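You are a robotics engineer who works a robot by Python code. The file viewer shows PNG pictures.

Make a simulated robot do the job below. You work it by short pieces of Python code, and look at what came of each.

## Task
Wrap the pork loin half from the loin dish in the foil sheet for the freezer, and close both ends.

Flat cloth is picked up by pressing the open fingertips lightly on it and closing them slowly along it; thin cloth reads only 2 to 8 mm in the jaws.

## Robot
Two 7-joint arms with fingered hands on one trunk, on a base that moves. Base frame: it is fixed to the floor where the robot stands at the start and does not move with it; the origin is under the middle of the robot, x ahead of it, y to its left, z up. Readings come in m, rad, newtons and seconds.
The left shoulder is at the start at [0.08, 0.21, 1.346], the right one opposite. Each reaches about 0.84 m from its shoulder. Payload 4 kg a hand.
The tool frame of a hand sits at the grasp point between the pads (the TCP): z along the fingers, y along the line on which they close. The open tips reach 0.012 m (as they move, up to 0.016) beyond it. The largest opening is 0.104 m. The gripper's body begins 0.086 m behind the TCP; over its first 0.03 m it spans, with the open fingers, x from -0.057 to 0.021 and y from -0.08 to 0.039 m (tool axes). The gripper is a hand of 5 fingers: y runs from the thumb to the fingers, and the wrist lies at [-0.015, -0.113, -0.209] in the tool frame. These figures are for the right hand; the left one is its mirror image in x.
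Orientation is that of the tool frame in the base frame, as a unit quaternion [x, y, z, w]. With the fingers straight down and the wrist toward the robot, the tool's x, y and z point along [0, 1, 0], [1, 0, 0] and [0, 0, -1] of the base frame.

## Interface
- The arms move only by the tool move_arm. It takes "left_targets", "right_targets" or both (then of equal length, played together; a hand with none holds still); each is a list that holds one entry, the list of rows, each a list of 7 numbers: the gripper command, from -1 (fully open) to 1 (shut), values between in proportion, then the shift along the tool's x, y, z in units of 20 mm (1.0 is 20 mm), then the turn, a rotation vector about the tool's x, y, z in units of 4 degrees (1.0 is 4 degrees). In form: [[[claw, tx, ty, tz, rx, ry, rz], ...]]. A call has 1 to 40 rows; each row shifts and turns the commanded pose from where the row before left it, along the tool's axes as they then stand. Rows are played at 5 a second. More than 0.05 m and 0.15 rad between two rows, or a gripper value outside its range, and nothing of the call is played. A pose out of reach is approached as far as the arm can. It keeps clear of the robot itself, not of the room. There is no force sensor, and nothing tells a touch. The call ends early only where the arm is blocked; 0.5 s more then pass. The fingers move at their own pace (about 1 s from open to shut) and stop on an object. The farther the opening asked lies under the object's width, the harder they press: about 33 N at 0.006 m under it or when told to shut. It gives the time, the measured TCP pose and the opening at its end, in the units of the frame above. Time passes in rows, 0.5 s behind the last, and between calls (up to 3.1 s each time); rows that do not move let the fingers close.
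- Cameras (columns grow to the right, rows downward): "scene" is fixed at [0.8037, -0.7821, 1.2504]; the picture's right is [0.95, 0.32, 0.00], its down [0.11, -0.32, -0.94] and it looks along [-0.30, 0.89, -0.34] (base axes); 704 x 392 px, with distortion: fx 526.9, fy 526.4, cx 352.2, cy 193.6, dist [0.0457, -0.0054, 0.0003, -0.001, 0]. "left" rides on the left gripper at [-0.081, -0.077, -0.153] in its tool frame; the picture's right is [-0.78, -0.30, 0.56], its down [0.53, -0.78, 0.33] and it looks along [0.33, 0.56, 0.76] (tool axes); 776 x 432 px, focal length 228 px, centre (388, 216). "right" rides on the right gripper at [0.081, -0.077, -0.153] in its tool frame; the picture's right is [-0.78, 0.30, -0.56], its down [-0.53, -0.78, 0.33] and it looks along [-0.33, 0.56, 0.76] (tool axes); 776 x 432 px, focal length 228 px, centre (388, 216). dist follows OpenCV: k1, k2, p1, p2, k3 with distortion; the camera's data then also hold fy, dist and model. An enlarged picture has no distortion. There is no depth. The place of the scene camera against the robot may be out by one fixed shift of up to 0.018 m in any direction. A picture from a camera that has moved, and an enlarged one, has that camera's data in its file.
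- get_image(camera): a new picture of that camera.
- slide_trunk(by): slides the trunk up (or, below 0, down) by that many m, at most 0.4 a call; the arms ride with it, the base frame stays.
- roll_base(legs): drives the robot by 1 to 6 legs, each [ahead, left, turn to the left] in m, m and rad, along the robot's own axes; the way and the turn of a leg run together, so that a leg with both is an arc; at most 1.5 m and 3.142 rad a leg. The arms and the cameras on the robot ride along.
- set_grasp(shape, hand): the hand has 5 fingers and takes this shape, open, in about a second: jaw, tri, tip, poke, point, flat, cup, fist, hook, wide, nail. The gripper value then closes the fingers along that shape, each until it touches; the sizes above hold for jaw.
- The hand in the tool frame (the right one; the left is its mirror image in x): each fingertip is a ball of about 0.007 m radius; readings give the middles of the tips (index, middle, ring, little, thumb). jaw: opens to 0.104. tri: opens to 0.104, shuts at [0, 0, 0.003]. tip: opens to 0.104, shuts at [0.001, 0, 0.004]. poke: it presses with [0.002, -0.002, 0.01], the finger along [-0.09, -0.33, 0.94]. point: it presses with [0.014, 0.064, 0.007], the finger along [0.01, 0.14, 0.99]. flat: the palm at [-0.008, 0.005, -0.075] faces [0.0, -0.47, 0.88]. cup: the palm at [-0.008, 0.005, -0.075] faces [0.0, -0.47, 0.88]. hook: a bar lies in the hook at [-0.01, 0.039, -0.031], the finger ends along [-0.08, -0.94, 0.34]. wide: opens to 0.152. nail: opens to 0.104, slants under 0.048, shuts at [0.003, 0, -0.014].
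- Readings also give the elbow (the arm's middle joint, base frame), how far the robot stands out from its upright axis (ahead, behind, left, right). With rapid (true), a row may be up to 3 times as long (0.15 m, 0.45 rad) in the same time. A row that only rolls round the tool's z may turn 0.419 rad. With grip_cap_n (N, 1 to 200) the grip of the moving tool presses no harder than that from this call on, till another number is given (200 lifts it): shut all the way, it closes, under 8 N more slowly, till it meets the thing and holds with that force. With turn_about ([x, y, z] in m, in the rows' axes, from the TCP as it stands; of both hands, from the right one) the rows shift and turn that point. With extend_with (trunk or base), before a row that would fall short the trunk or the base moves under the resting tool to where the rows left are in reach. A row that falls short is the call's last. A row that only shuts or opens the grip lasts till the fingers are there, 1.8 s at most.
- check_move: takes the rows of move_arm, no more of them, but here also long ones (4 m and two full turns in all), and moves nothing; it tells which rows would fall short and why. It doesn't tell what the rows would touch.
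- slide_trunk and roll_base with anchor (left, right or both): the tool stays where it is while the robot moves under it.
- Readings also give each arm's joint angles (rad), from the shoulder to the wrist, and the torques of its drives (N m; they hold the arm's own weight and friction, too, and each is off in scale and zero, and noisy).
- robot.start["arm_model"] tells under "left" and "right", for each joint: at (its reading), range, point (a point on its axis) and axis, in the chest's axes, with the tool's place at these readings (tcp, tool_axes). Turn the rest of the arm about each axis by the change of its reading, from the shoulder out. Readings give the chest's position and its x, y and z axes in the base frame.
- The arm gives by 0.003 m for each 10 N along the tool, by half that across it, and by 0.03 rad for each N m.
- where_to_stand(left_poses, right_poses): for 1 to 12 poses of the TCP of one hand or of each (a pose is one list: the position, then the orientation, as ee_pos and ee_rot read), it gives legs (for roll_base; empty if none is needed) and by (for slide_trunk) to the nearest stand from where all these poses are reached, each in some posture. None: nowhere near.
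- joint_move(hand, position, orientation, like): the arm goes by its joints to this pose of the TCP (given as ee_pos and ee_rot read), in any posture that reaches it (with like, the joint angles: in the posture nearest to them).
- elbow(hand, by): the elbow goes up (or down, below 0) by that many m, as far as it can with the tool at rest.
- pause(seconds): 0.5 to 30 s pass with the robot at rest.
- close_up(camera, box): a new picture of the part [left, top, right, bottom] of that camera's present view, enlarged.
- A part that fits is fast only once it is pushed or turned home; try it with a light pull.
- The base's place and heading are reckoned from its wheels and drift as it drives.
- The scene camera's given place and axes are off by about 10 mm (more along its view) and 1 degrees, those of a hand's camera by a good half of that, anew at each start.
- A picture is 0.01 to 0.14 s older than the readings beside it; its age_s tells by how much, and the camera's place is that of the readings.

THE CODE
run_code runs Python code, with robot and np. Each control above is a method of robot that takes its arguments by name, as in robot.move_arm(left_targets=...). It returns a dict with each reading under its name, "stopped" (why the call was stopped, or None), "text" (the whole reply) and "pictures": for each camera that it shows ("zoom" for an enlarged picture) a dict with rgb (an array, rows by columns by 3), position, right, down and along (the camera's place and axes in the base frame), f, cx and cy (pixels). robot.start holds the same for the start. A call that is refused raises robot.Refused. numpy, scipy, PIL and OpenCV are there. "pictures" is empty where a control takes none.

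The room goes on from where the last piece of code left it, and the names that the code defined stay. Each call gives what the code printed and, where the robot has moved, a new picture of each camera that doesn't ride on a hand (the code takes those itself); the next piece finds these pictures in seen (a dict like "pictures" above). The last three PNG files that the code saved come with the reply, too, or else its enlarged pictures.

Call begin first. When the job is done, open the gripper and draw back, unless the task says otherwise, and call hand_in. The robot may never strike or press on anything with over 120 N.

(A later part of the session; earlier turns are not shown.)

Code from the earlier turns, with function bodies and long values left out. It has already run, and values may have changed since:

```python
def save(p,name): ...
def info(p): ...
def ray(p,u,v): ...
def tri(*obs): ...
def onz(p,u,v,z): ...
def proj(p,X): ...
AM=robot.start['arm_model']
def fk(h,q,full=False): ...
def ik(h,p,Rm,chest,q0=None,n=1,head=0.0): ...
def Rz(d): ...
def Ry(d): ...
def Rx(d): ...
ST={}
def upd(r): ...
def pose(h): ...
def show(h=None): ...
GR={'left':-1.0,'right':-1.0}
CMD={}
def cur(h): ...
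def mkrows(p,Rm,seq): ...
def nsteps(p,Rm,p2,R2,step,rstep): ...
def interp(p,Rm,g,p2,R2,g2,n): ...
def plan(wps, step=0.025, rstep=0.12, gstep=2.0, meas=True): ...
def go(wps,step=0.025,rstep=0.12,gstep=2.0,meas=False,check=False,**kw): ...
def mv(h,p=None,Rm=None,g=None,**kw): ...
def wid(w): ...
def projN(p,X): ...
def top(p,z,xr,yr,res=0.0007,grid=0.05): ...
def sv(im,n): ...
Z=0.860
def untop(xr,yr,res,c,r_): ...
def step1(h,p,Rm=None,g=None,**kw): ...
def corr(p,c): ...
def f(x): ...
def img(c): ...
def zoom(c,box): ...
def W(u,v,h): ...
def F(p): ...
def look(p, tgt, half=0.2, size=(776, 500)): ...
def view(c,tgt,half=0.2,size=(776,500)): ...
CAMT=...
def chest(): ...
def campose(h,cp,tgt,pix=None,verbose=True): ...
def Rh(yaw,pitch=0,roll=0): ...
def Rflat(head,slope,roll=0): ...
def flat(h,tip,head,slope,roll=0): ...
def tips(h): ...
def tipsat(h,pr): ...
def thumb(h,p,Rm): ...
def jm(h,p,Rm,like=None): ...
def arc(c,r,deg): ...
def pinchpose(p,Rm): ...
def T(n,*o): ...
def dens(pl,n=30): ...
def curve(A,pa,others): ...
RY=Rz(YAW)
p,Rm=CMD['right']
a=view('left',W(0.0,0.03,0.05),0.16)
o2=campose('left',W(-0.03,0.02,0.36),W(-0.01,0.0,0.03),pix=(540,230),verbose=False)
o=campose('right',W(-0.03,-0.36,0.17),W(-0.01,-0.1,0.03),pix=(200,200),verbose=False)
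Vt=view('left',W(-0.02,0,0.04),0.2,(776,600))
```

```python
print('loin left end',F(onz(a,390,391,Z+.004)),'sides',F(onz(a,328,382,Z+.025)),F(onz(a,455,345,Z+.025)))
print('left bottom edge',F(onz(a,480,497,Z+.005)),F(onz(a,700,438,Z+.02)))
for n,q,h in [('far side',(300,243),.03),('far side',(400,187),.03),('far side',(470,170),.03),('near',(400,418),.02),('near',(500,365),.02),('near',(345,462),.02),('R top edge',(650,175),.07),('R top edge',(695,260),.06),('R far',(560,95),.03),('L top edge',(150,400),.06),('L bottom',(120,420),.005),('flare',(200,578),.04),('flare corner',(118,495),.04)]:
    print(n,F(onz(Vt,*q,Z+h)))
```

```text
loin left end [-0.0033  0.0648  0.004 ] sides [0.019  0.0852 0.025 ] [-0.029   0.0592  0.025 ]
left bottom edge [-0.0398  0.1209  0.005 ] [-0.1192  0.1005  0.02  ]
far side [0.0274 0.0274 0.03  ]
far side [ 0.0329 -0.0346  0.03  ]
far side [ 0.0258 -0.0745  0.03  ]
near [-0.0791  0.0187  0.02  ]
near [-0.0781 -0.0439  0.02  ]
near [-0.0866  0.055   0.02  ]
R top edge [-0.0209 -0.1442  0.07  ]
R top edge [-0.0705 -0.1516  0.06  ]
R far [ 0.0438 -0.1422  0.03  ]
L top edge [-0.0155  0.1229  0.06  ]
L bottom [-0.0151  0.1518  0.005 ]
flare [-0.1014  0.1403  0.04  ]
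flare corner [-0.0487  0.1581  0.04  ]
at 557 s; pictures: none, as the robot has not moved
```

```python
o=campose('left',[0.56,0.15,1.12],W(-0.02,0,0.04),pix=(540,200),verbose=False)
t=min(o,key=lambda t:t[0]*0.3+3*abs((t[3]@CAMT['left'][1])[2])+(5 if t[2][2]<0.94 else 0));LV=(t[2],t[3]);print(t[2])
jm('left',*LV,like=[0.4,0.4,0.4,1.4,0.9,-1.8,-0.6])
mv('right',W(-0.006,-0.003,0.15),Rh(25),g=-1,meas=True)
mv('right',W(-0.006,-0.003,0.075),Rh(25),meas=True,step=0.015)
mv('right',W(-0.006,-0.003,0.034),Rh(25),step=0.007)
show('right');print([F(t) for t in tips('right')])
save(view('left',W(-0.02,0.03,0.04),0.16),'left.png');save(zoom('scene',[250,180,530,392]),'zs.png')
```

```text
[0.4685 0.0068 1.0362]
ik 0.0 [-1.18 -0.73  1.63  2.03  1.68 -1.99  1.89]
Traceback (most recent call last):
  File "code101", line 4, in <module>
    jm('left',*LV,like=[0.4,0.4,0.4,1.4,0.9,-1.8,-0.6])
    ~~^^^^^^^^^^^^^^^^^^^^^^^^^^^^^^^^^^^^^^^^^^^^^^^^^
  File "code68", line 5, in jm
    r=upd(robot.joint_move(hand=h,position=list(map(float,p)),orientation=Rot.from_matrix(Rm).as_quat().tolist(),like=q.tolist()));CMD.pop(h,None);show(h);return r
          ~~~~~~~~~~~~~~~~^^^^^^^^^^^^^^^^^^^^^^^^^^^^^^^^^^^^^^^^^^^^^^^^^^^^^^^^^^^^^^^^^^^^^^^^^^^^^^^^^^^^^^^^^^^^^^^^^^^^^^^
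Refused: it found no way there; nothing moved
at 557 s; pictures: scene
```

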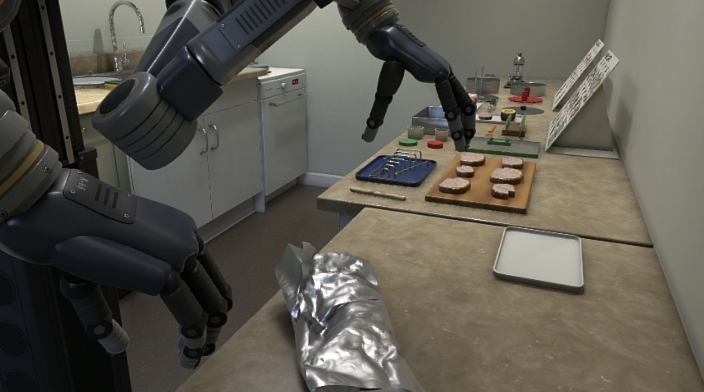

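```python
def Ryz(y,z):
    z=np.array(z,float);z/=np.linalg.norm(z);y=np.array(y,float);y-=z*(y@z);y/=np.linalg.norm(y);return np.array([np.cross(y,z),y,z]).T
LVR=Ryz([0.87,-0.40,0.25],[-0.10,-0.66,-0.75])
mv('left',[0.70,0.0,1.06],Rh(-15,0,-15),meas=True)
jm('left',np.array([0.68,0.07,0.98]),LVR,like=[0.4,0.5,0.35,1.3,0.8,-1.8,-0.7])
mv('right',W(-0.006,-0.003,0.15),Rh(25),g=-1,meas=True)
mv('right',W(-0.006,-0.003,0.075),Rh(25),meas=True,step=0.015)
mv('right',W(-0.006,-0.003,0.034),Rh(25),step=0.007)
show('right');print([F(t) for t in tips('right')])
save(view('left',W(-0.02,0.03,0.04),0.16),'left.png');save(zoom('scene',[250,180,530,392]),'zs.png')
```

```text
left at [0.6996 0.0006 1.062 ] err [-0.4  0.6  2. ] deg [ 0.  -0.3  0.2] w 0.0997
ik 0.0 [ 0.41  0.51  0.4   1.35  0.96 -1.93 -0.7 ]
left [0.6802 0.0705 0.9798] y [ 0.879 -0.411  0.24 ] z [-0.102 -0.655 -0.749] w 0.0997 q [0.393, 0.51, 0.424, 1.365, 0.953, -1.943, -0.693] tq [-0.37, 15.41, -0.37, 4.03, 1.56, 0.09, -0.02] el [0.4147, 0.0519, 1.0047]
t 561.1 stopped None
right at [ 0.5983 -0.3587  1.0176] err [ -36.4 -103.2    7.6] deg [3.5 1.7 4.2] w 0.0787
right at [ 0.5983 -0.3579  1.0171] err [ -36.4 -102.4   82.1] deg [3.5 1.7 4.2] w 0.0971
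right at [ 0.5981 -0.3538  0.9751] err [-36.6 -98.3  81.1] deg [3.5 1.7 4.2] w 0.0968
right [ 0.5981 -0.3538  0.9751] y [0.873 0.487 0.002] z [-0.032  0.06  -0.998] w 0.0968 q [-1.775, -0.871, 1.454, 2.183, 0.82, -1.23, 0.269] tq [-0.26, -8.83, 2.7, 3.1, -0.1, 1.25, -0.01] el [0.3148, -0.6397, 1.0812]
t 565.4 stopped None
[array([-0.0285, -0.0662,  0.1115]), array([-0.0223, -0.0828,  0.1108]), array([-0.0203, -0.1002,  0.1133]), array([-0.0225, -0.1164,  0.1312]), array([-0.1418, -0.0786,  0.1149])]
at 567 s; pictures: scene, left.png, zs.png
```

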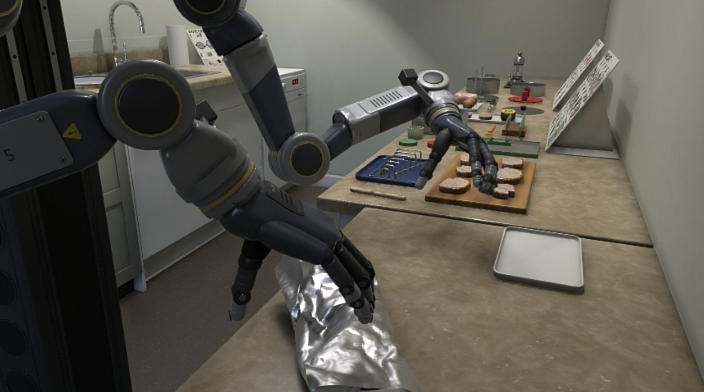

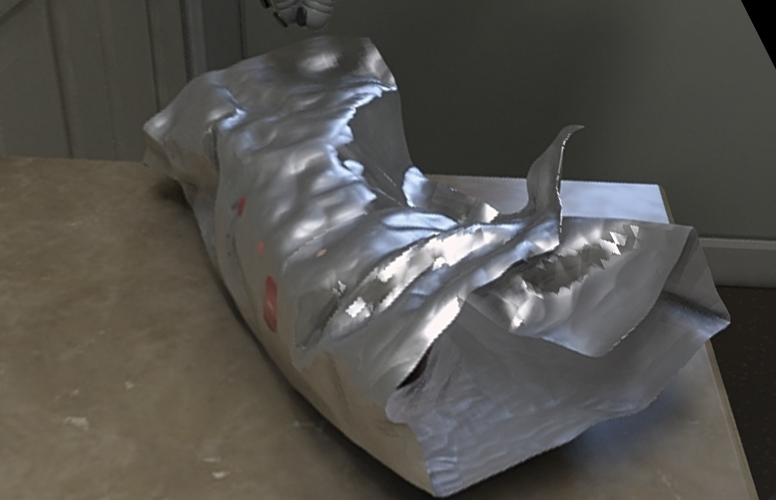

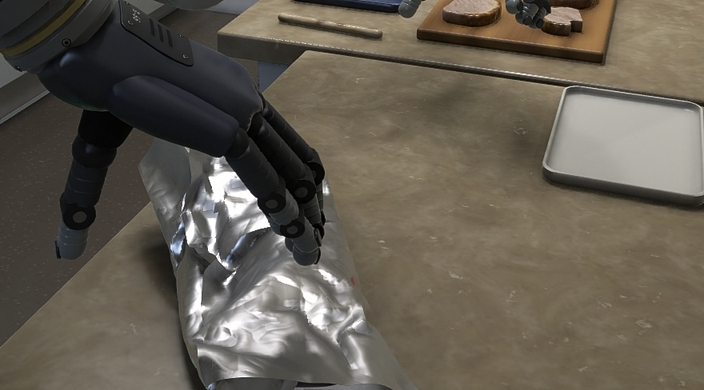

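```python
_go=go
def go(wps,tol=0.012,**kw):
    r=_go(wps,**kw)
    if r is None: return r
    for h in wps:
        if h not in CMD or np.linalg.norm(pose(h)[0]-CMD[h][0])>tol:
            CMD.pop(h,None);show(h);raise RuntimeError('fell short')
    return r
CMD.clear()
p,Rm=pose('right')
mv('right',p+[0,0,0.04],meas=True)
jm('right',W(-0.006,-0.003,0.16),Rh(25),like=[-0.3,0.2,0.0,2.0,0.1,-1.5,-0.1])
```

```text
right at [ 0.5978 -0.3547  1.0155] err [-0.3 -0.9  0.4] deg [0. 0. 0.] w 0.0968
ik 0.0 [-0.33  0.35 -0.03  2.08  0.06 -1.79 -0.05]
right [ 0.6349 -0.2549  1.02  ] y [0.908 0.419 0.   ] z [ 0.  0. -1.] w 0.0968 q [-0.005, 0.386, -0.408, 2.087, 0.152, -1.787, 0.082] tq [-0.35, 11.12, 0.16, 3.66, -0.02, 1.07, -0.01] el [0.3822, -0.4179, 0.9933]
t 574.1 stopped None
at 574 s; pictures: scene
```

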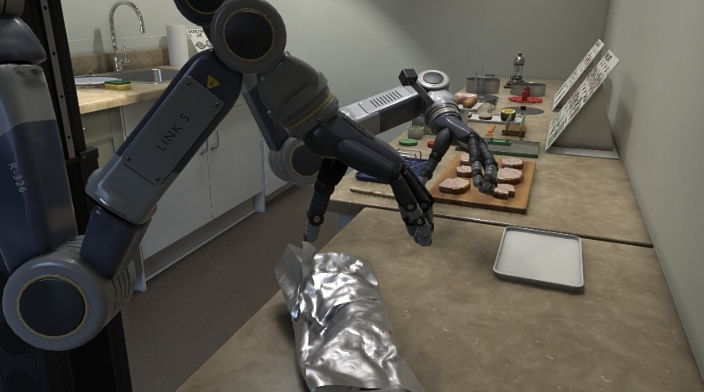

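```python
mv('right',W(-0.006,-0.003,0.075),Rh(25),meas=True,step=0.015)
mv('right',W(-0.006,-0.003,0.034),Rh(25),step=0.007)
show('right');print([F(t) for t in tips('right')])
save(view('left',W(-0.02,0.03,0.04),0.16),'left.png');save(zoom('scene',[250,180,530,392]),'zs.png')
```

```text
right at [ 0.6349 -0.2555  0.9354] err [ 0.2 -0.   0.4] deg [-0.1  0.2  0.3] w 0.0968
right at [ 0.6353 -0.2564  0.8934] err [ 0.6 -0.9 -0.6] deg [-0.1  0.2  0.3] w 0.0968
right [ 0.6353 -0.2564  0.8934] y [ 0.904  0.428 -0.004] z [-0.004 -0.002 -1.   ] w 0.0968 q [0.047, 0.044, -0.41, 1.909, 0.066, -1.306, -0.073] tq [0.56, 6.88, -0.47, 6.09, -0.02, 1.37, -0.1] el [0.2825, -0.4163, 0.9718]
t 579.5 stopped None
[array([0.051 , 0.0005, 0.0302]), array([ 0.0532, -0.0158,  0.0294]), array([ 0.054 , -0.0331,  0.0331]), array([ 0.0509, -0.0479,  0.0522]), array([-0.0658, -0.0034,  0.0336])]
at 581 s; pictures: scene, left.png, zs.png
```

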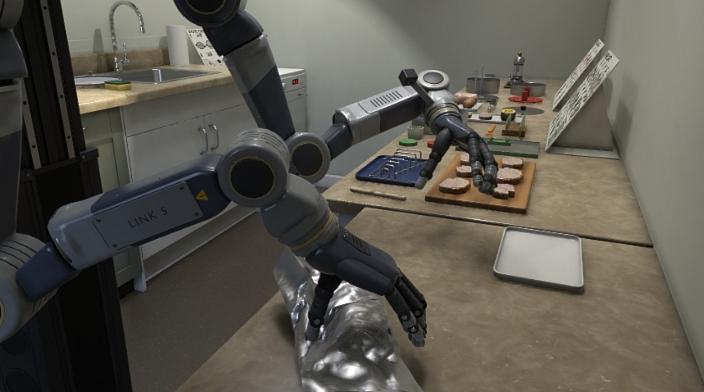

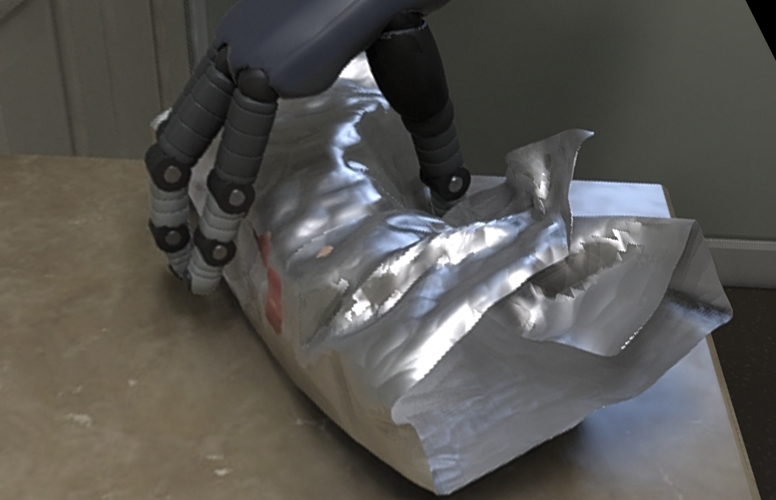

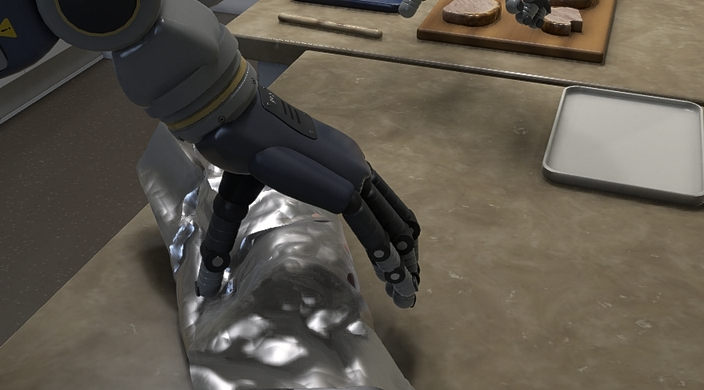

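```python
mv('right',W(-0.003,-0.003,0.033),Rh(25),g=wid(0.045),gstep=0.2,grip_cap_n=10)
upd(robot.pause(seconds=0.5))
print([F(t) for t in tips('right')],ST['right_gripper_width'])
a=view('left',W(-0.02,0.03,0.04),0.16)
mv('right',[0.665,-0.208,0.894],Rh(0),step=0.006,rstep=0.05)
show('right');print(tips('right'))
C=np.array([0.665,-0.205,Z]);YAW=0;RY=Rz(0)
b=view('left',W(-0.01,0.03,0.04),0.16)
sv(np.vstack([a['rgb'],b['rgb']]),'left.png');save(zoom('scene',[280,200,560,392]),'zs.png')
```

```text
right at [ 0.6372 -0.2561  0.894 ] err [-0.2 -1.9  1. ] deg [-0.   0.2  0.3] w 0.0662
[array([0.0374, 0.0012, 0.0295]), array([ 0.0373, -0.0158,  0.0297]), array([ 0.0359, -0.0332,  0.0343]), array([ 0.0334, -0.0482,  0.0455]), array([-0.0448, -0.0037,  0.0307])] 0.0662
right at [ 0.6653 -0.2087  0.8943] err [ 0.3 -0.7  0.3] deg [-0.1 -0.1  0.4] w 0.0662
right [ 0.6653 -0.2087  0.8943] y [1.    0.007 0.001] z [ 0.001 -0.001 -1.   ] w 0.0662 q [-0.183, 0.248, -0.515, 1.717, -0.286, -1.429, 0.672] tq [-0.61, 10.65, -0.56, 4.9, -0.22, 1.04, -0.01] el [0.3476, -0.4094, 0.9804]
t 588.5 stopped None
[[ 0.7067 -0.2021  0.8899]
 [ 0.707  -0.2191  0.8906]
 [ 0.7047 -0.2363  0.8951]
 [ 0.7035 -0.2515  0.906 ]
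 [ 0.6254 -0.2081  0.8919]]
at 588 s; pictures: scene, left.png, zs.png
```

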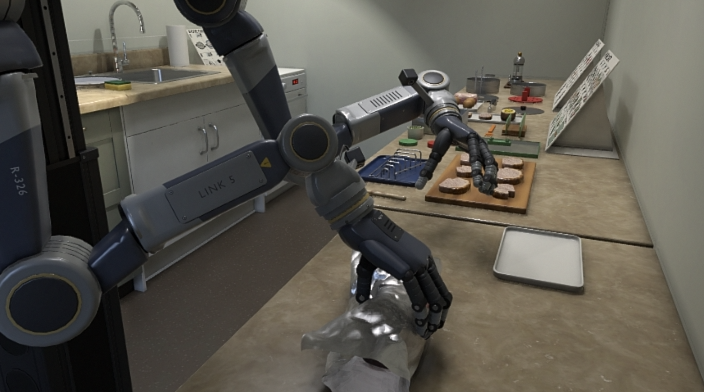

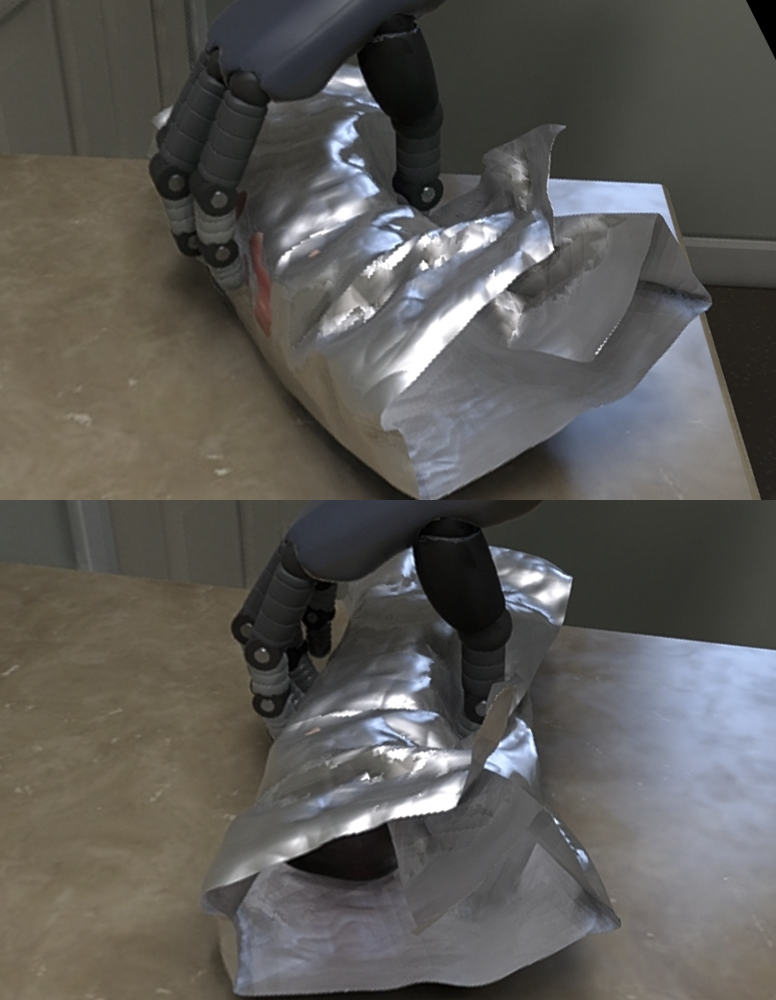

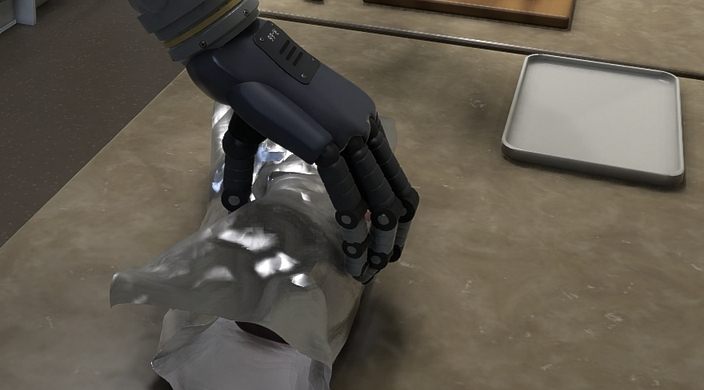

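```python
V1=view('left',W(-0.02,0.11,0.04),0.11);VR=view('right',W(-0.02,0.11,0.04),0.11)
r=upd(robot.set_grasp(shape='flat',hand='left'));GR['left']=-1
mv('left',*flat('left',W(-0.02,0.20,0.07),-85,20),meas=True)
V2=view('left',W(-0.02,0.11,0.04),0.11)
save(V1,'a.png');save(V2,'left.png');save(VR,'right.png');show()
```

```text
left at [0.6262 0.0962 0.8954] err [ 0.5 -0.2 -0.2] deg [-0.2 -0.5 -0.4] w 0.0
left [0.6262 0.0962 0.8954] y [ 0.079 -0.986  0.144] z [ 0.02  -0.143 -0.99 ] w 0.0 q [0.833, 0.487, -0.347, 1.34, 0.976, -2.005, -1.695] tq [-0.49, 13.8, 1.15, 3.69, 1.53, -0.12, 0.08] el [0.3667, 0.1084, 1.0007]
right [ 0.6651 -0.2086  0.8943] y [1.    0.007 0.001] z [ 0.001 -0.001 -1.   ] w 0.0657 q [-0.183, 0.248, -0.515, 1.717, -0.286, -1.428, 0.67] tq [-0.26, 9.59, -0.46, 4.8, -0.16, 0.92, -0.03] el [0.3476, -0.4094, 0.9804]
t 591.9 stopped None
at 592 s; pictures: scene, a.png, left.png, right.png
```

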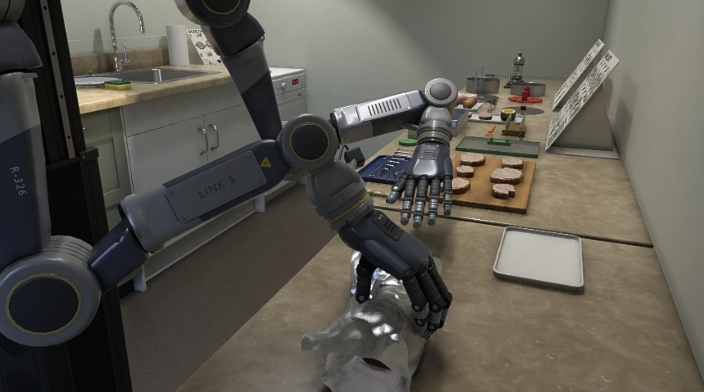

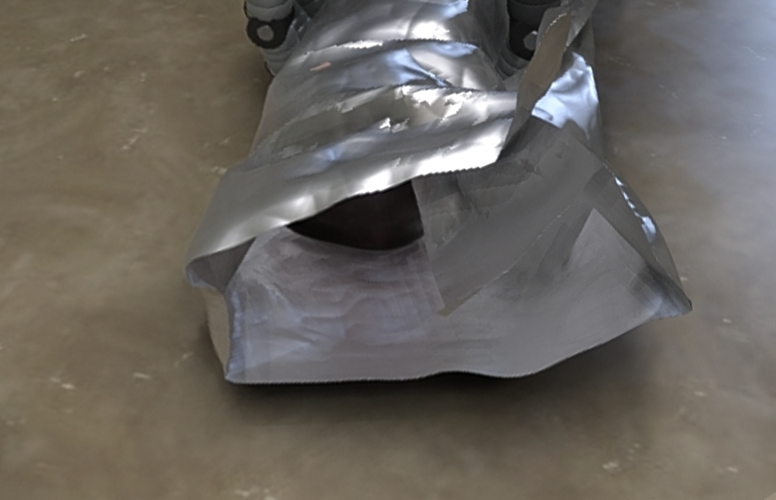

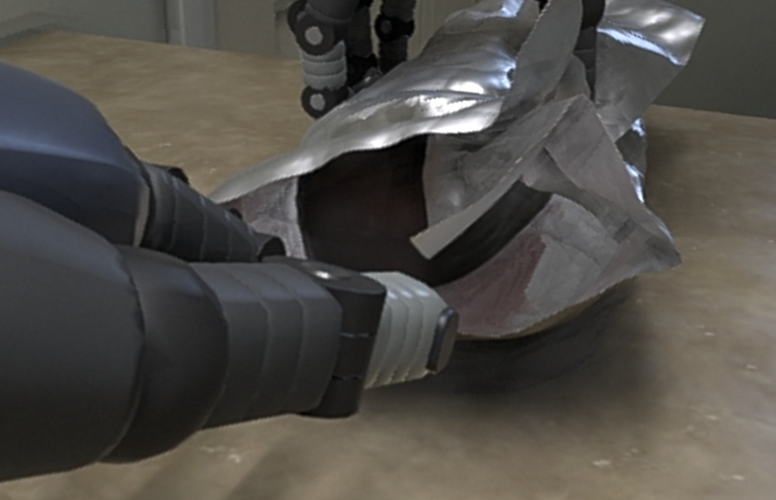

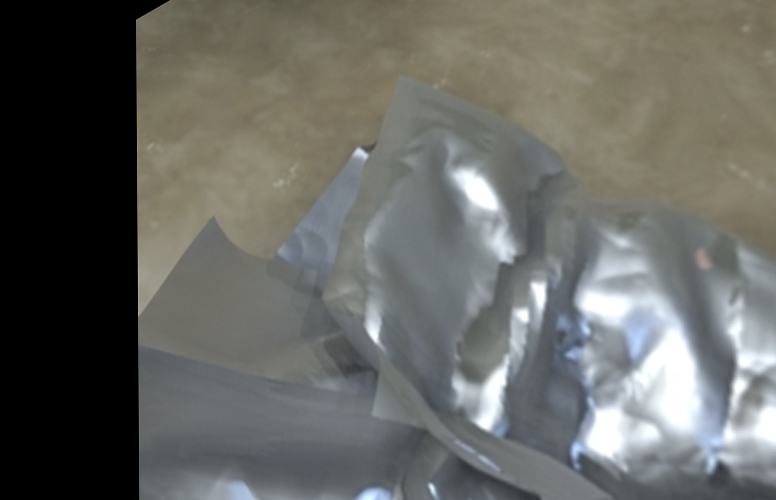

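```python
T('inner corner',(V1,441,314),(V2,428,260),(VR,214,216))
T('flare fold',(V1,691,306),(V2,680,260))
T('flare peak',(V1,572,124),(V2,585,96))
T('top rim kink',(V1,497,161),(V2,492,125),(VR,324,295))
T('far top corner',(V1,187,266),(VR,402,77))
T('far bottom',(V1,227,379),(VR,360,148))
T('wing tip',(V1,565,8),(V2,560,-15))
print('loin end',F(onz(V1,365,250,Z+.004)))
```

```text
inner corner [-0.0436  0.1483  0.0568] [0.0011, 0.0018, 0.0007]
flare fold [-0.1026  0.1351  0.0605] [0.0006, 0.0006]
flare peak [-0.0689  0.1019  0.0871] [0.0027, 0.0027]
top rim kink [-0.0489  0.1071  0.077 ] [0.0021, 0.0023, 0.0012]
far top corner [0.0293 0.137  0.0475] [0.0, 0.0]
far bottom [0.0177 0.1466 0.0157] [0.0, 0.0]
wing tip [-0.0612  0.0946  0.1145] [0.0003, 0.0003]
loin end [-0.0033  0.0723  0.004 ]
at 592 s; pictures: none, as the robot has not moved
```

```python
def minh(h,ws):
    print('min tip h',[round(float((tipsat(h,w)[:,2]).min()-Z),4) for w in ws])
ws=[flat('left',W(-0.17,0.19,0.05),-88,14),flat('left',W(-0.168,0.065,0.036),-90,11),flat('left',W(-0.125,0.062,0.036),-90,11),flat('left',W(-0.082,0.06,0.036),-90,11)]
minh('left',ws)
go({'left':ws},meas=True,step=0.02,check=True)
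go({'left':ws[:2]},meas=True,step=0.02)
go({'left':ws[2:]},step=0.007)
show('left');print([F(t) for t in tips('left')])
save(view('right',W(-0.02,0.09,0.04),0.11),'right.png');save(view('left',W(-0.03,0.09,0.05),0.13),'left.png')
```

```text
min tip h [0.0478, 0.0331, 0.0331, 0.0331]
every row is in reach
left fingertips at the last pose, as now bent (base frame): [[0.563, -0.134, 0.894], [0.585, -0.147, 0.896], [0.607, -0.138, 0.898], [0.629, -0.112, 0.903], [0.534, -0.092, 0.909]]
left at [ 0.4886 -0.0463  0.8464] err [ 2.  -2.4  0.5] deg [0.2 0.4 0.5] w 0.0
left at [ 0.5735 -0.0517  0.8473] err [ 0.9 -2.8  1.4] deg [0.2 0.4 0.5] w 0.0
left [ 0.5735 -0.0517  0.8473] y [ 0.011 -0.957  0.289] z [-0.004 -0.289 -0.957] w 0.0 q [1.279, 1.018, -2.026, 1.515, 2.061, -0.935, -1.646] tq [-0.36, 12.25, 3.74, 3.11, 1.41, -0.05, 0.08] el [0.3494, 0.2631, 1.1269]
t 601.6 stopped None
[array([-0.1021,  0.0706,  0.0342]), array([-0.079 ,  0.0577,  0.0364]), array([-0.0576,  0.0665,  0.0381]), array([-0.0353,  0.0929,  0.0434]), array([-0.1309,  0.1116,  0.049 ])]
at 602 s; pictures: scene, right.png, left.png
```

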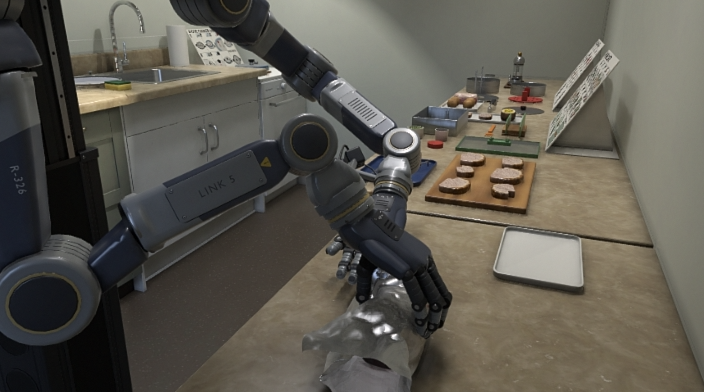

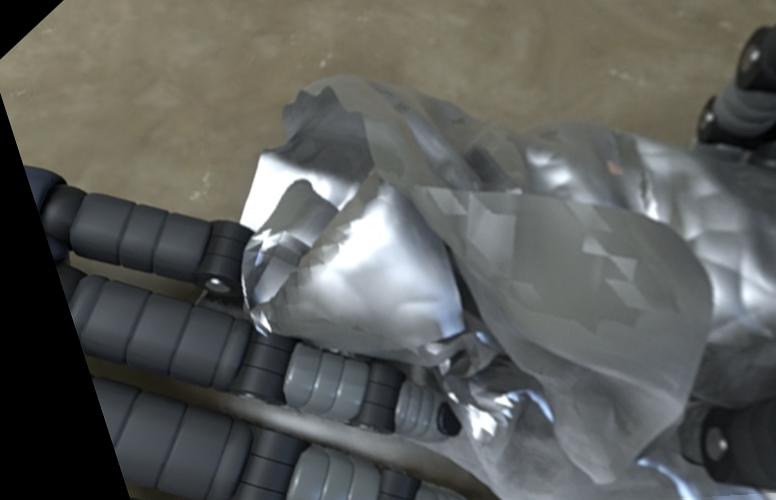

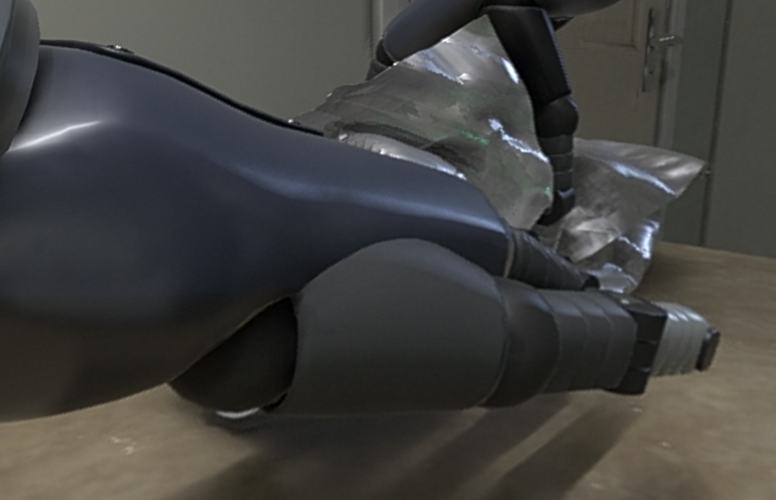

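```python
ws=[flat('left',W(-0.125,0.075,0.036),-90,11),flat('left',W(-0.12,0.17,0.05),-90,14),flat('left',W(0.0,0.22,0.10),-85,25),flat('left',W(0.06,0.20,0.09),-85,28)]
go({'left':ws[:3]},step=0.015)
V1=view('left',W(-0.01,0.10,0.05),0.12)
go({'left':ws[3:]},step=0.015)
V2=view('left',W(-0.01,0.10,0.05),0.12);VR=view('right',W(-0.02,0.09,0.05),0.11)
save(V1,'a.png');save(V2,'left.png');save(VR,'right.png');show('left')
```

```text
left at [0.6463 0.118  0.9359] err [ 0.8 -1.   1.2] deg [0.1 0.1 0.2] w 0.0
left at [0.7056 0.0992 0.9311] err [ 0.2 -1.   0.9] deg [-0.1 -0.   0.2] w 0.0
left [0.7056 0.0992 0.9311] y [ 0.09  -0.996  0.002] z [ 0.    -0.002 -1.   ] w 0.0 q [1.031, 1.395, -1.806, 1.147, 2.182, -1.201, -1.557] tq [-0.2, 18.65, 4.52, 0.05, 1.33, -0.06, 0.0] el [0.4281, 0.2761, 1.2244]
t 607.8 stopped None
at 608 s; pictures: scene, a.png, left.png, right.png
```

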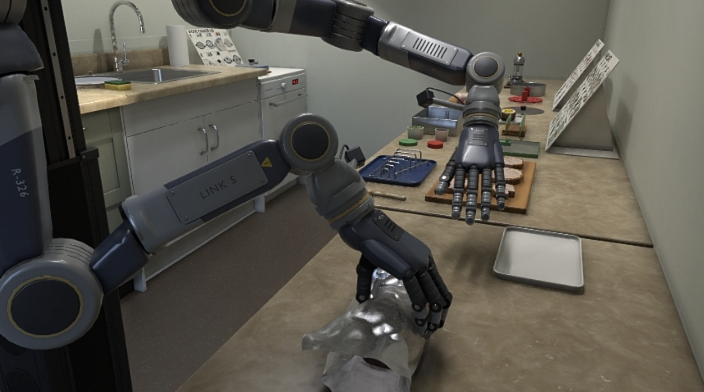

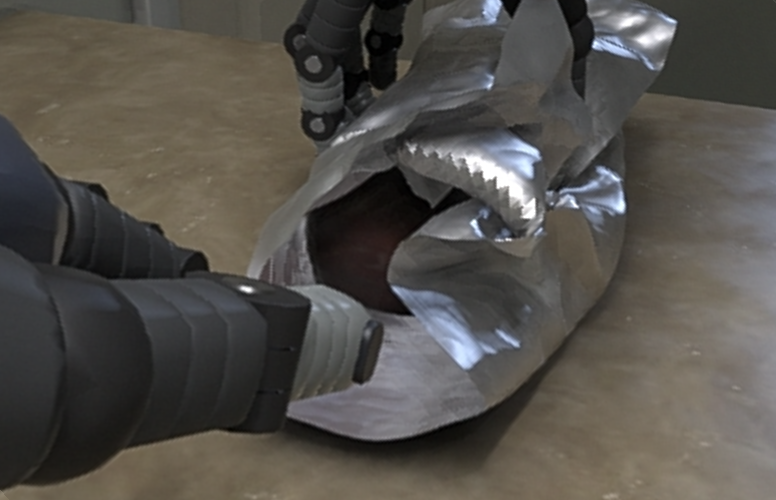

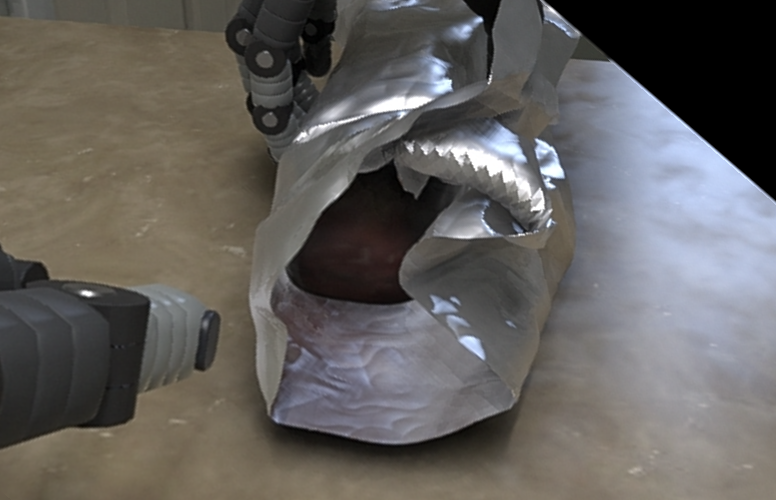

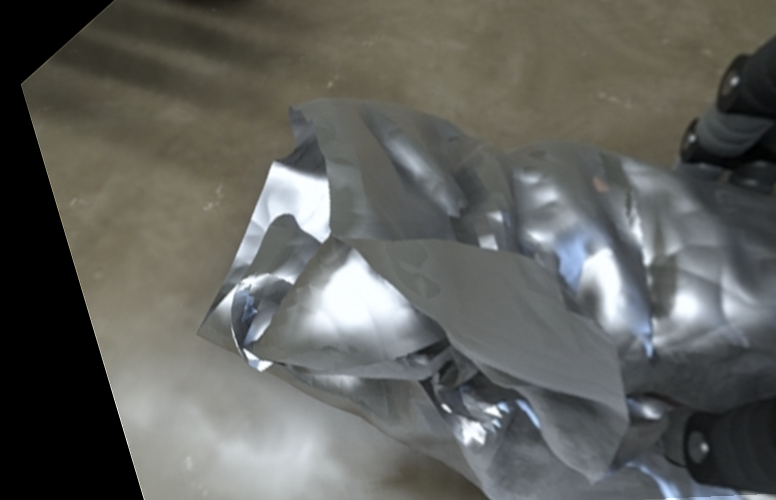

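```python
T('wing tip',(V2,505,-5),(VR,598,478));T('rim kink',(V2,410,105),(VR,330,237));T('near bottom',(V2,511,406),(VR,197,333));T('far bottom',(V2,273,420),(VR,273,162))
ws=[flat('left',W(0.05,0.10,0.115),-88,16),flat('left',W(0.04,0.052,0.098),-88,12),flat('left',W(-0.02,0.052,0.094),-88,10,0),flat('left',W(-0.048,0.055,0.080),-88,10,15),flat('left',W(-0.064,0.055,0.060),-88,10,35)]
minh('left',ws)
go({'left':ws[:2]},meas=True,step=0.015)
go({'left':ws[2:]},step=0.007,rstep=0.06)
show('left');print([F(t) for t in tips('left')])
save(view('right',W(-0.02,0.08,0.05),0.11),'right.png');save(view('left',W(-0.03,0.09,0.05),0.13),'left.png')
```

```text
wing tip [-0.0541  0.0463  0.1133] [0.0139, 0.0139]
rim kink [-0.0262  0.0968  0.0933] [0.011, 0.011]
near bottom [-0.0527  0.1415  0.0264] [0.002, 0.002]
far bottom [0.0165 0.1461 0.017 ] [0.0013, 0.0013]
min tip h [0.1133, 0.0953, 0.0908, 0.0714, 0.0418]
left at [ 0.691  -0.0571  0.9078] err [-0.2 -0.6 -1.8] deg [0.  0.3 0. ] w 0.0
left at [ 0.6276 -0.0561  0.8725] err [-0.3 -1.2 -1.9] deg [0.2 0.2 0.1] w 0.0
left [ 0.6276 -0.0561  0.8725] y [-0.234 -0.947  0.222] z [ 0.516 -0.315 -0.797] w 0.0 q [1.456, 0.916, -2.002, 1.637, 1.963, -0.768, -2.159] tq [-0.3, 9.15, 3.49, 3.25, 1.28, 0.09, 0.15] el [0.2993, 0.2558, 1.1001]
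t 614.8 stopped None
[array([-0.0795,  0.0687,  0.0432]), array([-0.0629,  0.054 ,  0.0578]), array([-0.0456,  0.0611,  0.0715]), array([-0.0282,  0.0858,  0.0892]), array([-0.1081,  0.1123,  0.04  ])]
at 615 s; pictures: scene, right.png, left.png
```

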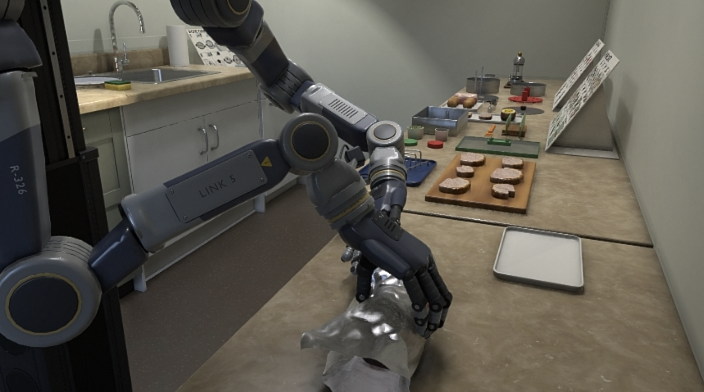

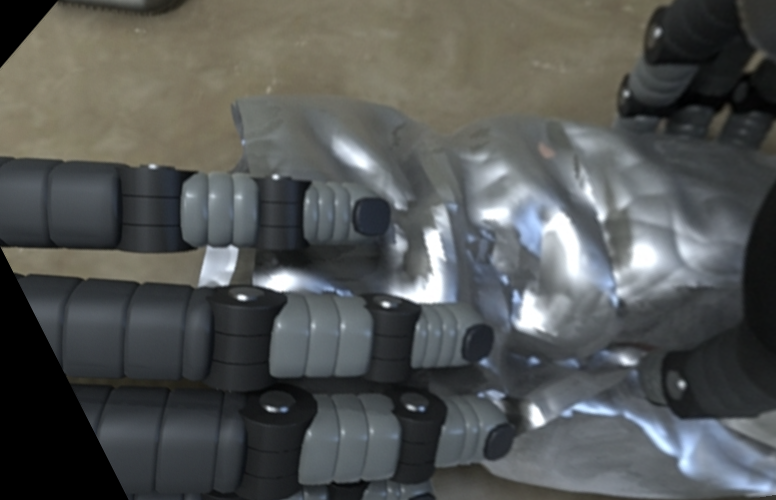

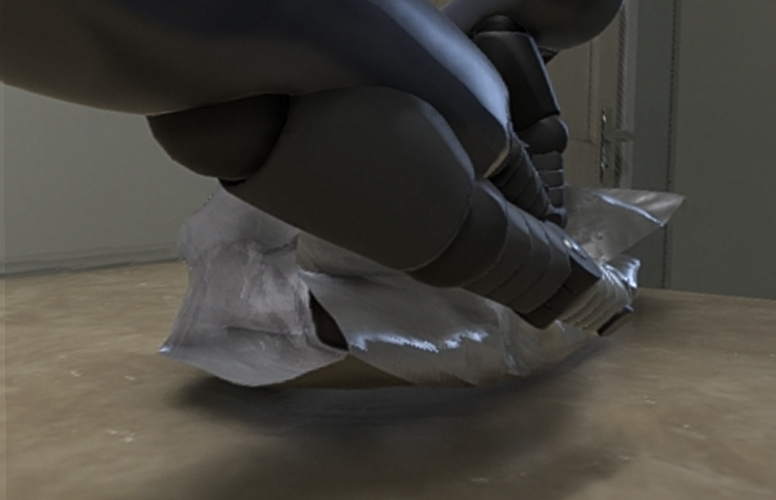

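```python
ws=[flat('left',W(-0.058,0.052,0.042),-88,13,42),flat('left',W(-0.052,0.052,0.040),-88,13,45)]
minh('left',ws)
go({'left':ws},step=0.005,rstep=0.06)
show('left')
ws=[flat('left',W(-0.085,0.06,0.065),-88,13,35),flat('left',W(-0.085,0.12,0.10),-88,18,15),flat('left',W(0.05,0.21,0.11),-85,28)]
go({'left':ws},step=0.015)
V2=view('left',W(-0.01,0.10,0.05),0.12);VR=view('right',W(-0.02,0.09,0.05),0.11)
save(V2,'left.png');save(VR,'right.png')
```

```text
min tip h [0.0222, 0.0183]
left at [ 0.6498 -0.0567  0.8641] err [-0.2 -0.  -1.3] deg [0.1 0.2 0.3] w 0.0
left [ 0.6498 -0.0567  0.8641] y [-0.294 -0.948  0.124] z [ 0.634 -0.291 -0.717] w 0.0 q [1.447, 0.86, -1.991, 1.604, 1.915, -0.714, -2.328] tq [0.49, 9.58, 3.3, 3.82, 1.26, 0.25, 0.2] el [0.3028, 0.2436, 1.0869]
t 616.5 stopped None
left at [0.694  0.1099 0.95  ] err [-1.4 -0.3 -0.2] deg [0.2 0.1 0.2] w 0.0
at 621 s; pictures: scene, left.png, right.png
```

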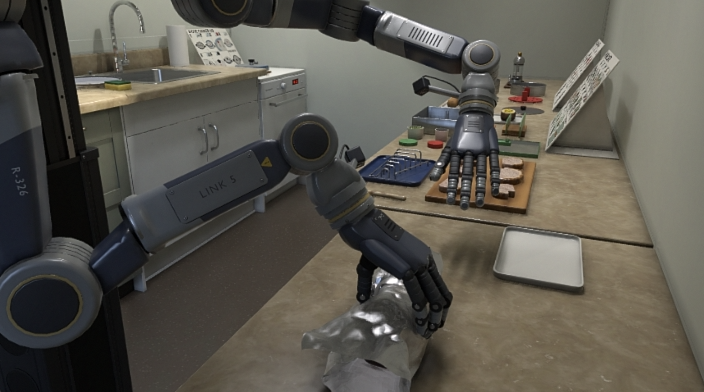

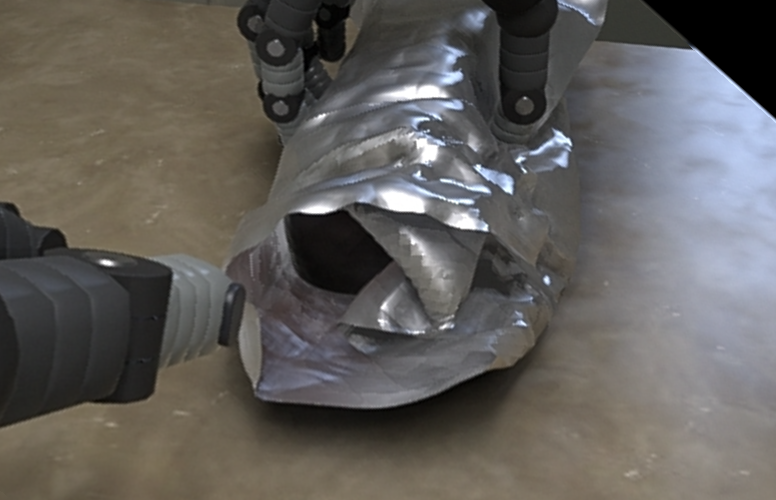

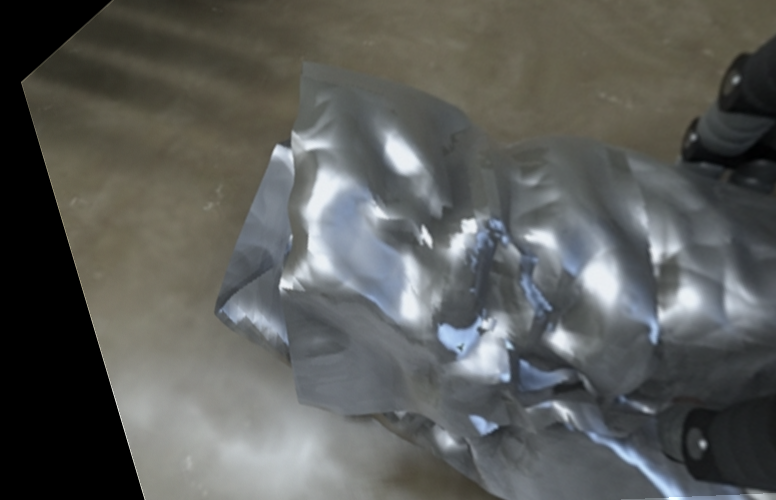

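```python
T('top rim near',(V2,487,233),(VR,283,291));T('top rim far',(V2,224,268),(VR,304,62));T('bottom far',(V2,256,397),(VR,278,145));T('corner',(V2,531,278),(VR,300,402))
r=upd(robot.set_grasp(shape='jaw',hand='left'));GR['left']=-1
def jawpose(th,w,Rm):
    # th = thumb tip centre, w = opening
    return (np.array(th)-Rm@np.array([0,-(w/2+0.007),0.003]),Rm,wid(w))
RE=Rh(-90,-55)
ks=[jawpose(W(-0.02,0.185,0.03),0.085,RE),jawpose(W(-0.02,0.17,0.0095),0.085,RE),jawpose(W(-0.02,0.125,0.0095),0.085,RE),jawpose(W(-0.02,0.102,0.034),0.0,RE)]
q=ST['left_joint angles']
for k in ks:
    e,q=ik('left',k[0],k[1],chest(),q);print(round(e,4),q.round(2),(fk('left',q,True)[2][[3,5,6]]+chest()).round(3).tolist())
```

```text
top rim near [-0.0423  0.1095  0.0651] [0.0015, 0.0015]
top rim far [0.0309 0.1325 0.0593] [0.0014, 0.0014]
bottom far [0.0206 0.1445 0.023 ] [0.0013, 0.0013]
corner [-0.0602  0.1001  0.0443] [0.0058, 0.0058]
0.0 [ 1.05  0.85 -1.63  0.94  2.6  -1.55 -2.01] [[0.384, 0.219, 1.076], [0.66, 0.191, 0.959], [0.66, 0.121, 0.962]]
0.0 [ 1.    0.81 -1.63  0.88  2.59 -1.54 -2.06] [[0.39, 0.208, 1.068], [0.66, 0.176, 0.939], [0.66, 0.106, 0.941]]
0.0 [ 0.97  0.78 -1.63  0.96  2.58 -1.42 -2.04] [[0.393, 0.197, 1.06], [0.66, 0.131, 0.939], [0.66, 0.061, 0.941]]
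0.0 [ 0.94  0.77 -1.63  0.92  2.58 -1.44 -2.07] [[0.396, 0.193, 1.058], [0.66, 0.132, 0.929], [0.66, 0.062, 0.931]]
at 622 s; pictures: scene
```

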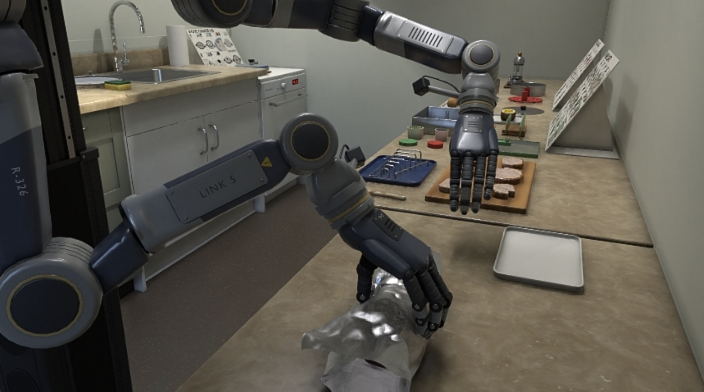

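```python
RE=Rh(-90,-50)
go({'left':[jawpose(W(-0.018,0.19,0.06),0.092,RE)]},meas=True,step=0.02)
go({'left':[jawpose(W(-0.018,0.172,0.011),0.092,RE)]},meas=True,step=0.01)
show('left');print([F(t) for t in tips('left')])
a=view('left',W(-0.015,0.13,0.03),0.10,(776,450))
go({'left':[jawpose(W(-0.018,0.128,0.0105),0.092,RE)]},step=0.006)
print([F(t) for t in tips('left')])
b=view('left',W(-0.015,0.12,0.035),0.10,(776,450))
sv(np.vstack([a['rgb'],b['rgb']]),'left.png');save(view('right',W(-0.02,0.09,0.05),0.11),'right.png')
```

```text
left at [ 0.6484 -0.0479  0.9623] err [ 1.4 -1.1 -0.2] deg [-0.2  0.2  0.1] w 0.0951
left at [ 0.6455 -0.0641  0.913 ] err [-1.5  0.7 -0.5] deg [-0.2  0.2  0.1] w 0.0956
left [ 0.6455 -0.0641  0.913 ] y [ 0.003 -0.641  0.768] z [-0.001 -0.768 -0.641] w 0.0956 q [1.054, 0.784, -1.545, 0.993, 2.416, -1.48, -1.95] tq [-0.57, 13.24, 3.3, 3.0, 1.88, -0.35, -0.01] el [0.3788, 0.2066, 1.0605]
t 626.3 stopped None
[array([-0.0245,  0.1041,  0.0885]), array([-0.0091,  0.1042,  0.0917]), array([0.009 , 0.1061, 0.0951]), array([0.0242, 0.1206, 0.1024]), array([-0.0198,  0.1734,  0.0091])]
left at [ 0.6479 -0.1104  0.913 ] err [ 0.9 -1.6 -0. ] deg [ 0.1 -0.3 -0. ] w 0.0956
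[array([-0.0224,  0.0577,  0.0883]), array([-0.007 ,  0.0577,  0.0916]), array([0.0111, 0.0596, 0.0952]), array([0.0262, 0.074 , 0.1027]), array([-0.0171,  0.1273,  0.0092])]
at 628 s; pictures: scene, left.png, right.png
```

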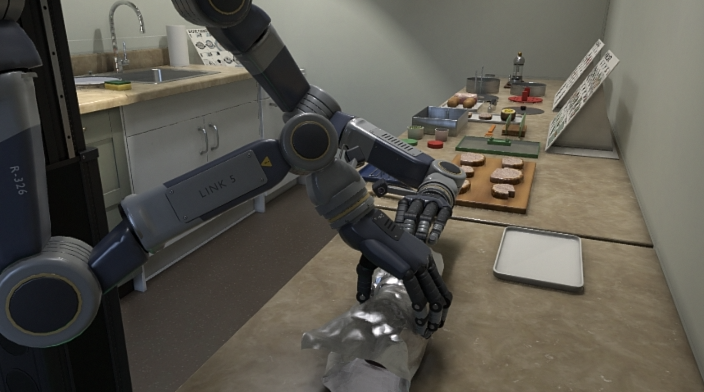

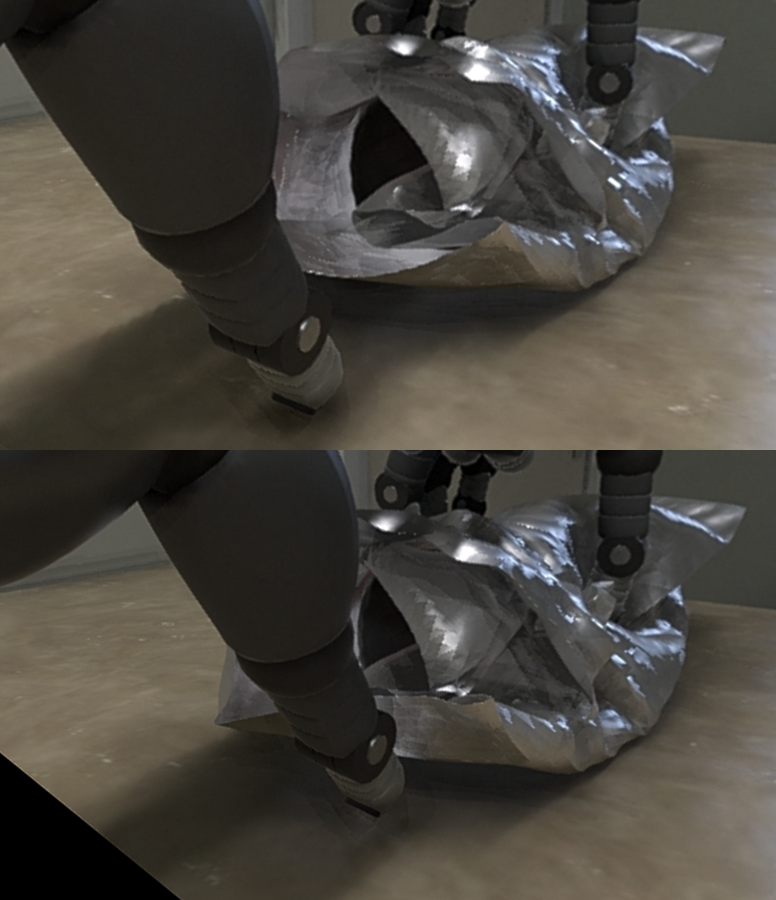

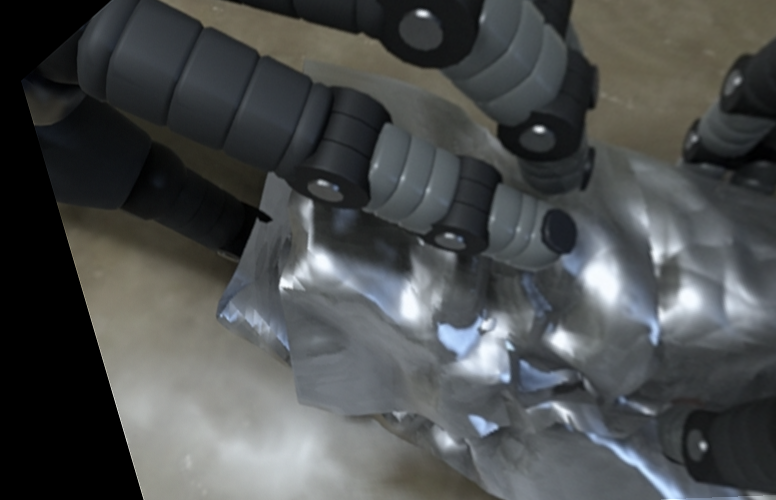

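```python
ks=[jawpose(W(-0.018,0.123,0.018),0.06,RE),jawpose(W(-0.018,0.114,0.027),0.03,RE),jawpose(W(-0.018,0.105,0.036),0.0,RE)]
go({'left':ks},step=0.01,gstep=0.13,grip_cap_n=15)
upd(robot.pause(seconds=0.7))
show('left');print([F(t) for t in tips('left')])
save(view('left',W(-0.015,0.10,0.04),0.10),'left.png');save(view('right',W(-0.02,0.09,0.05),0.11),'right.png')
```

```text
left at [ 0.6478 -0.101   0.9037] err [0.8 1.2 0.4] deg [-0.1 -0.3 -0. ] w 0.0124
left [ 0.6478 -0.1009  0.9037] y [-0.004 -0.642  0.767] z [ 0.003 -0.767 -0.642] w 0.0075 q [0.998, 0.749, -1.567, 1.012, 2.419, -1.389, -1.97] tq [0.04, 13.43, 2.95, 3.19, 1.68, -0.39, 0.04] el [0.3857, 0.1924, 1.0572]
t 633.0 stopped None
[array([-0.0232,  0.0956,  0.0473]), array([-0.0059,  0.0978,  0.0466]), array([0.01  , 0.1017, 0.0467]), array([0.0263, 0.092 , 0.0769]), array([-0.0183,  0.108 ,  0.0392])]
at 633 s; pictures: scene, left.png, right.png
```

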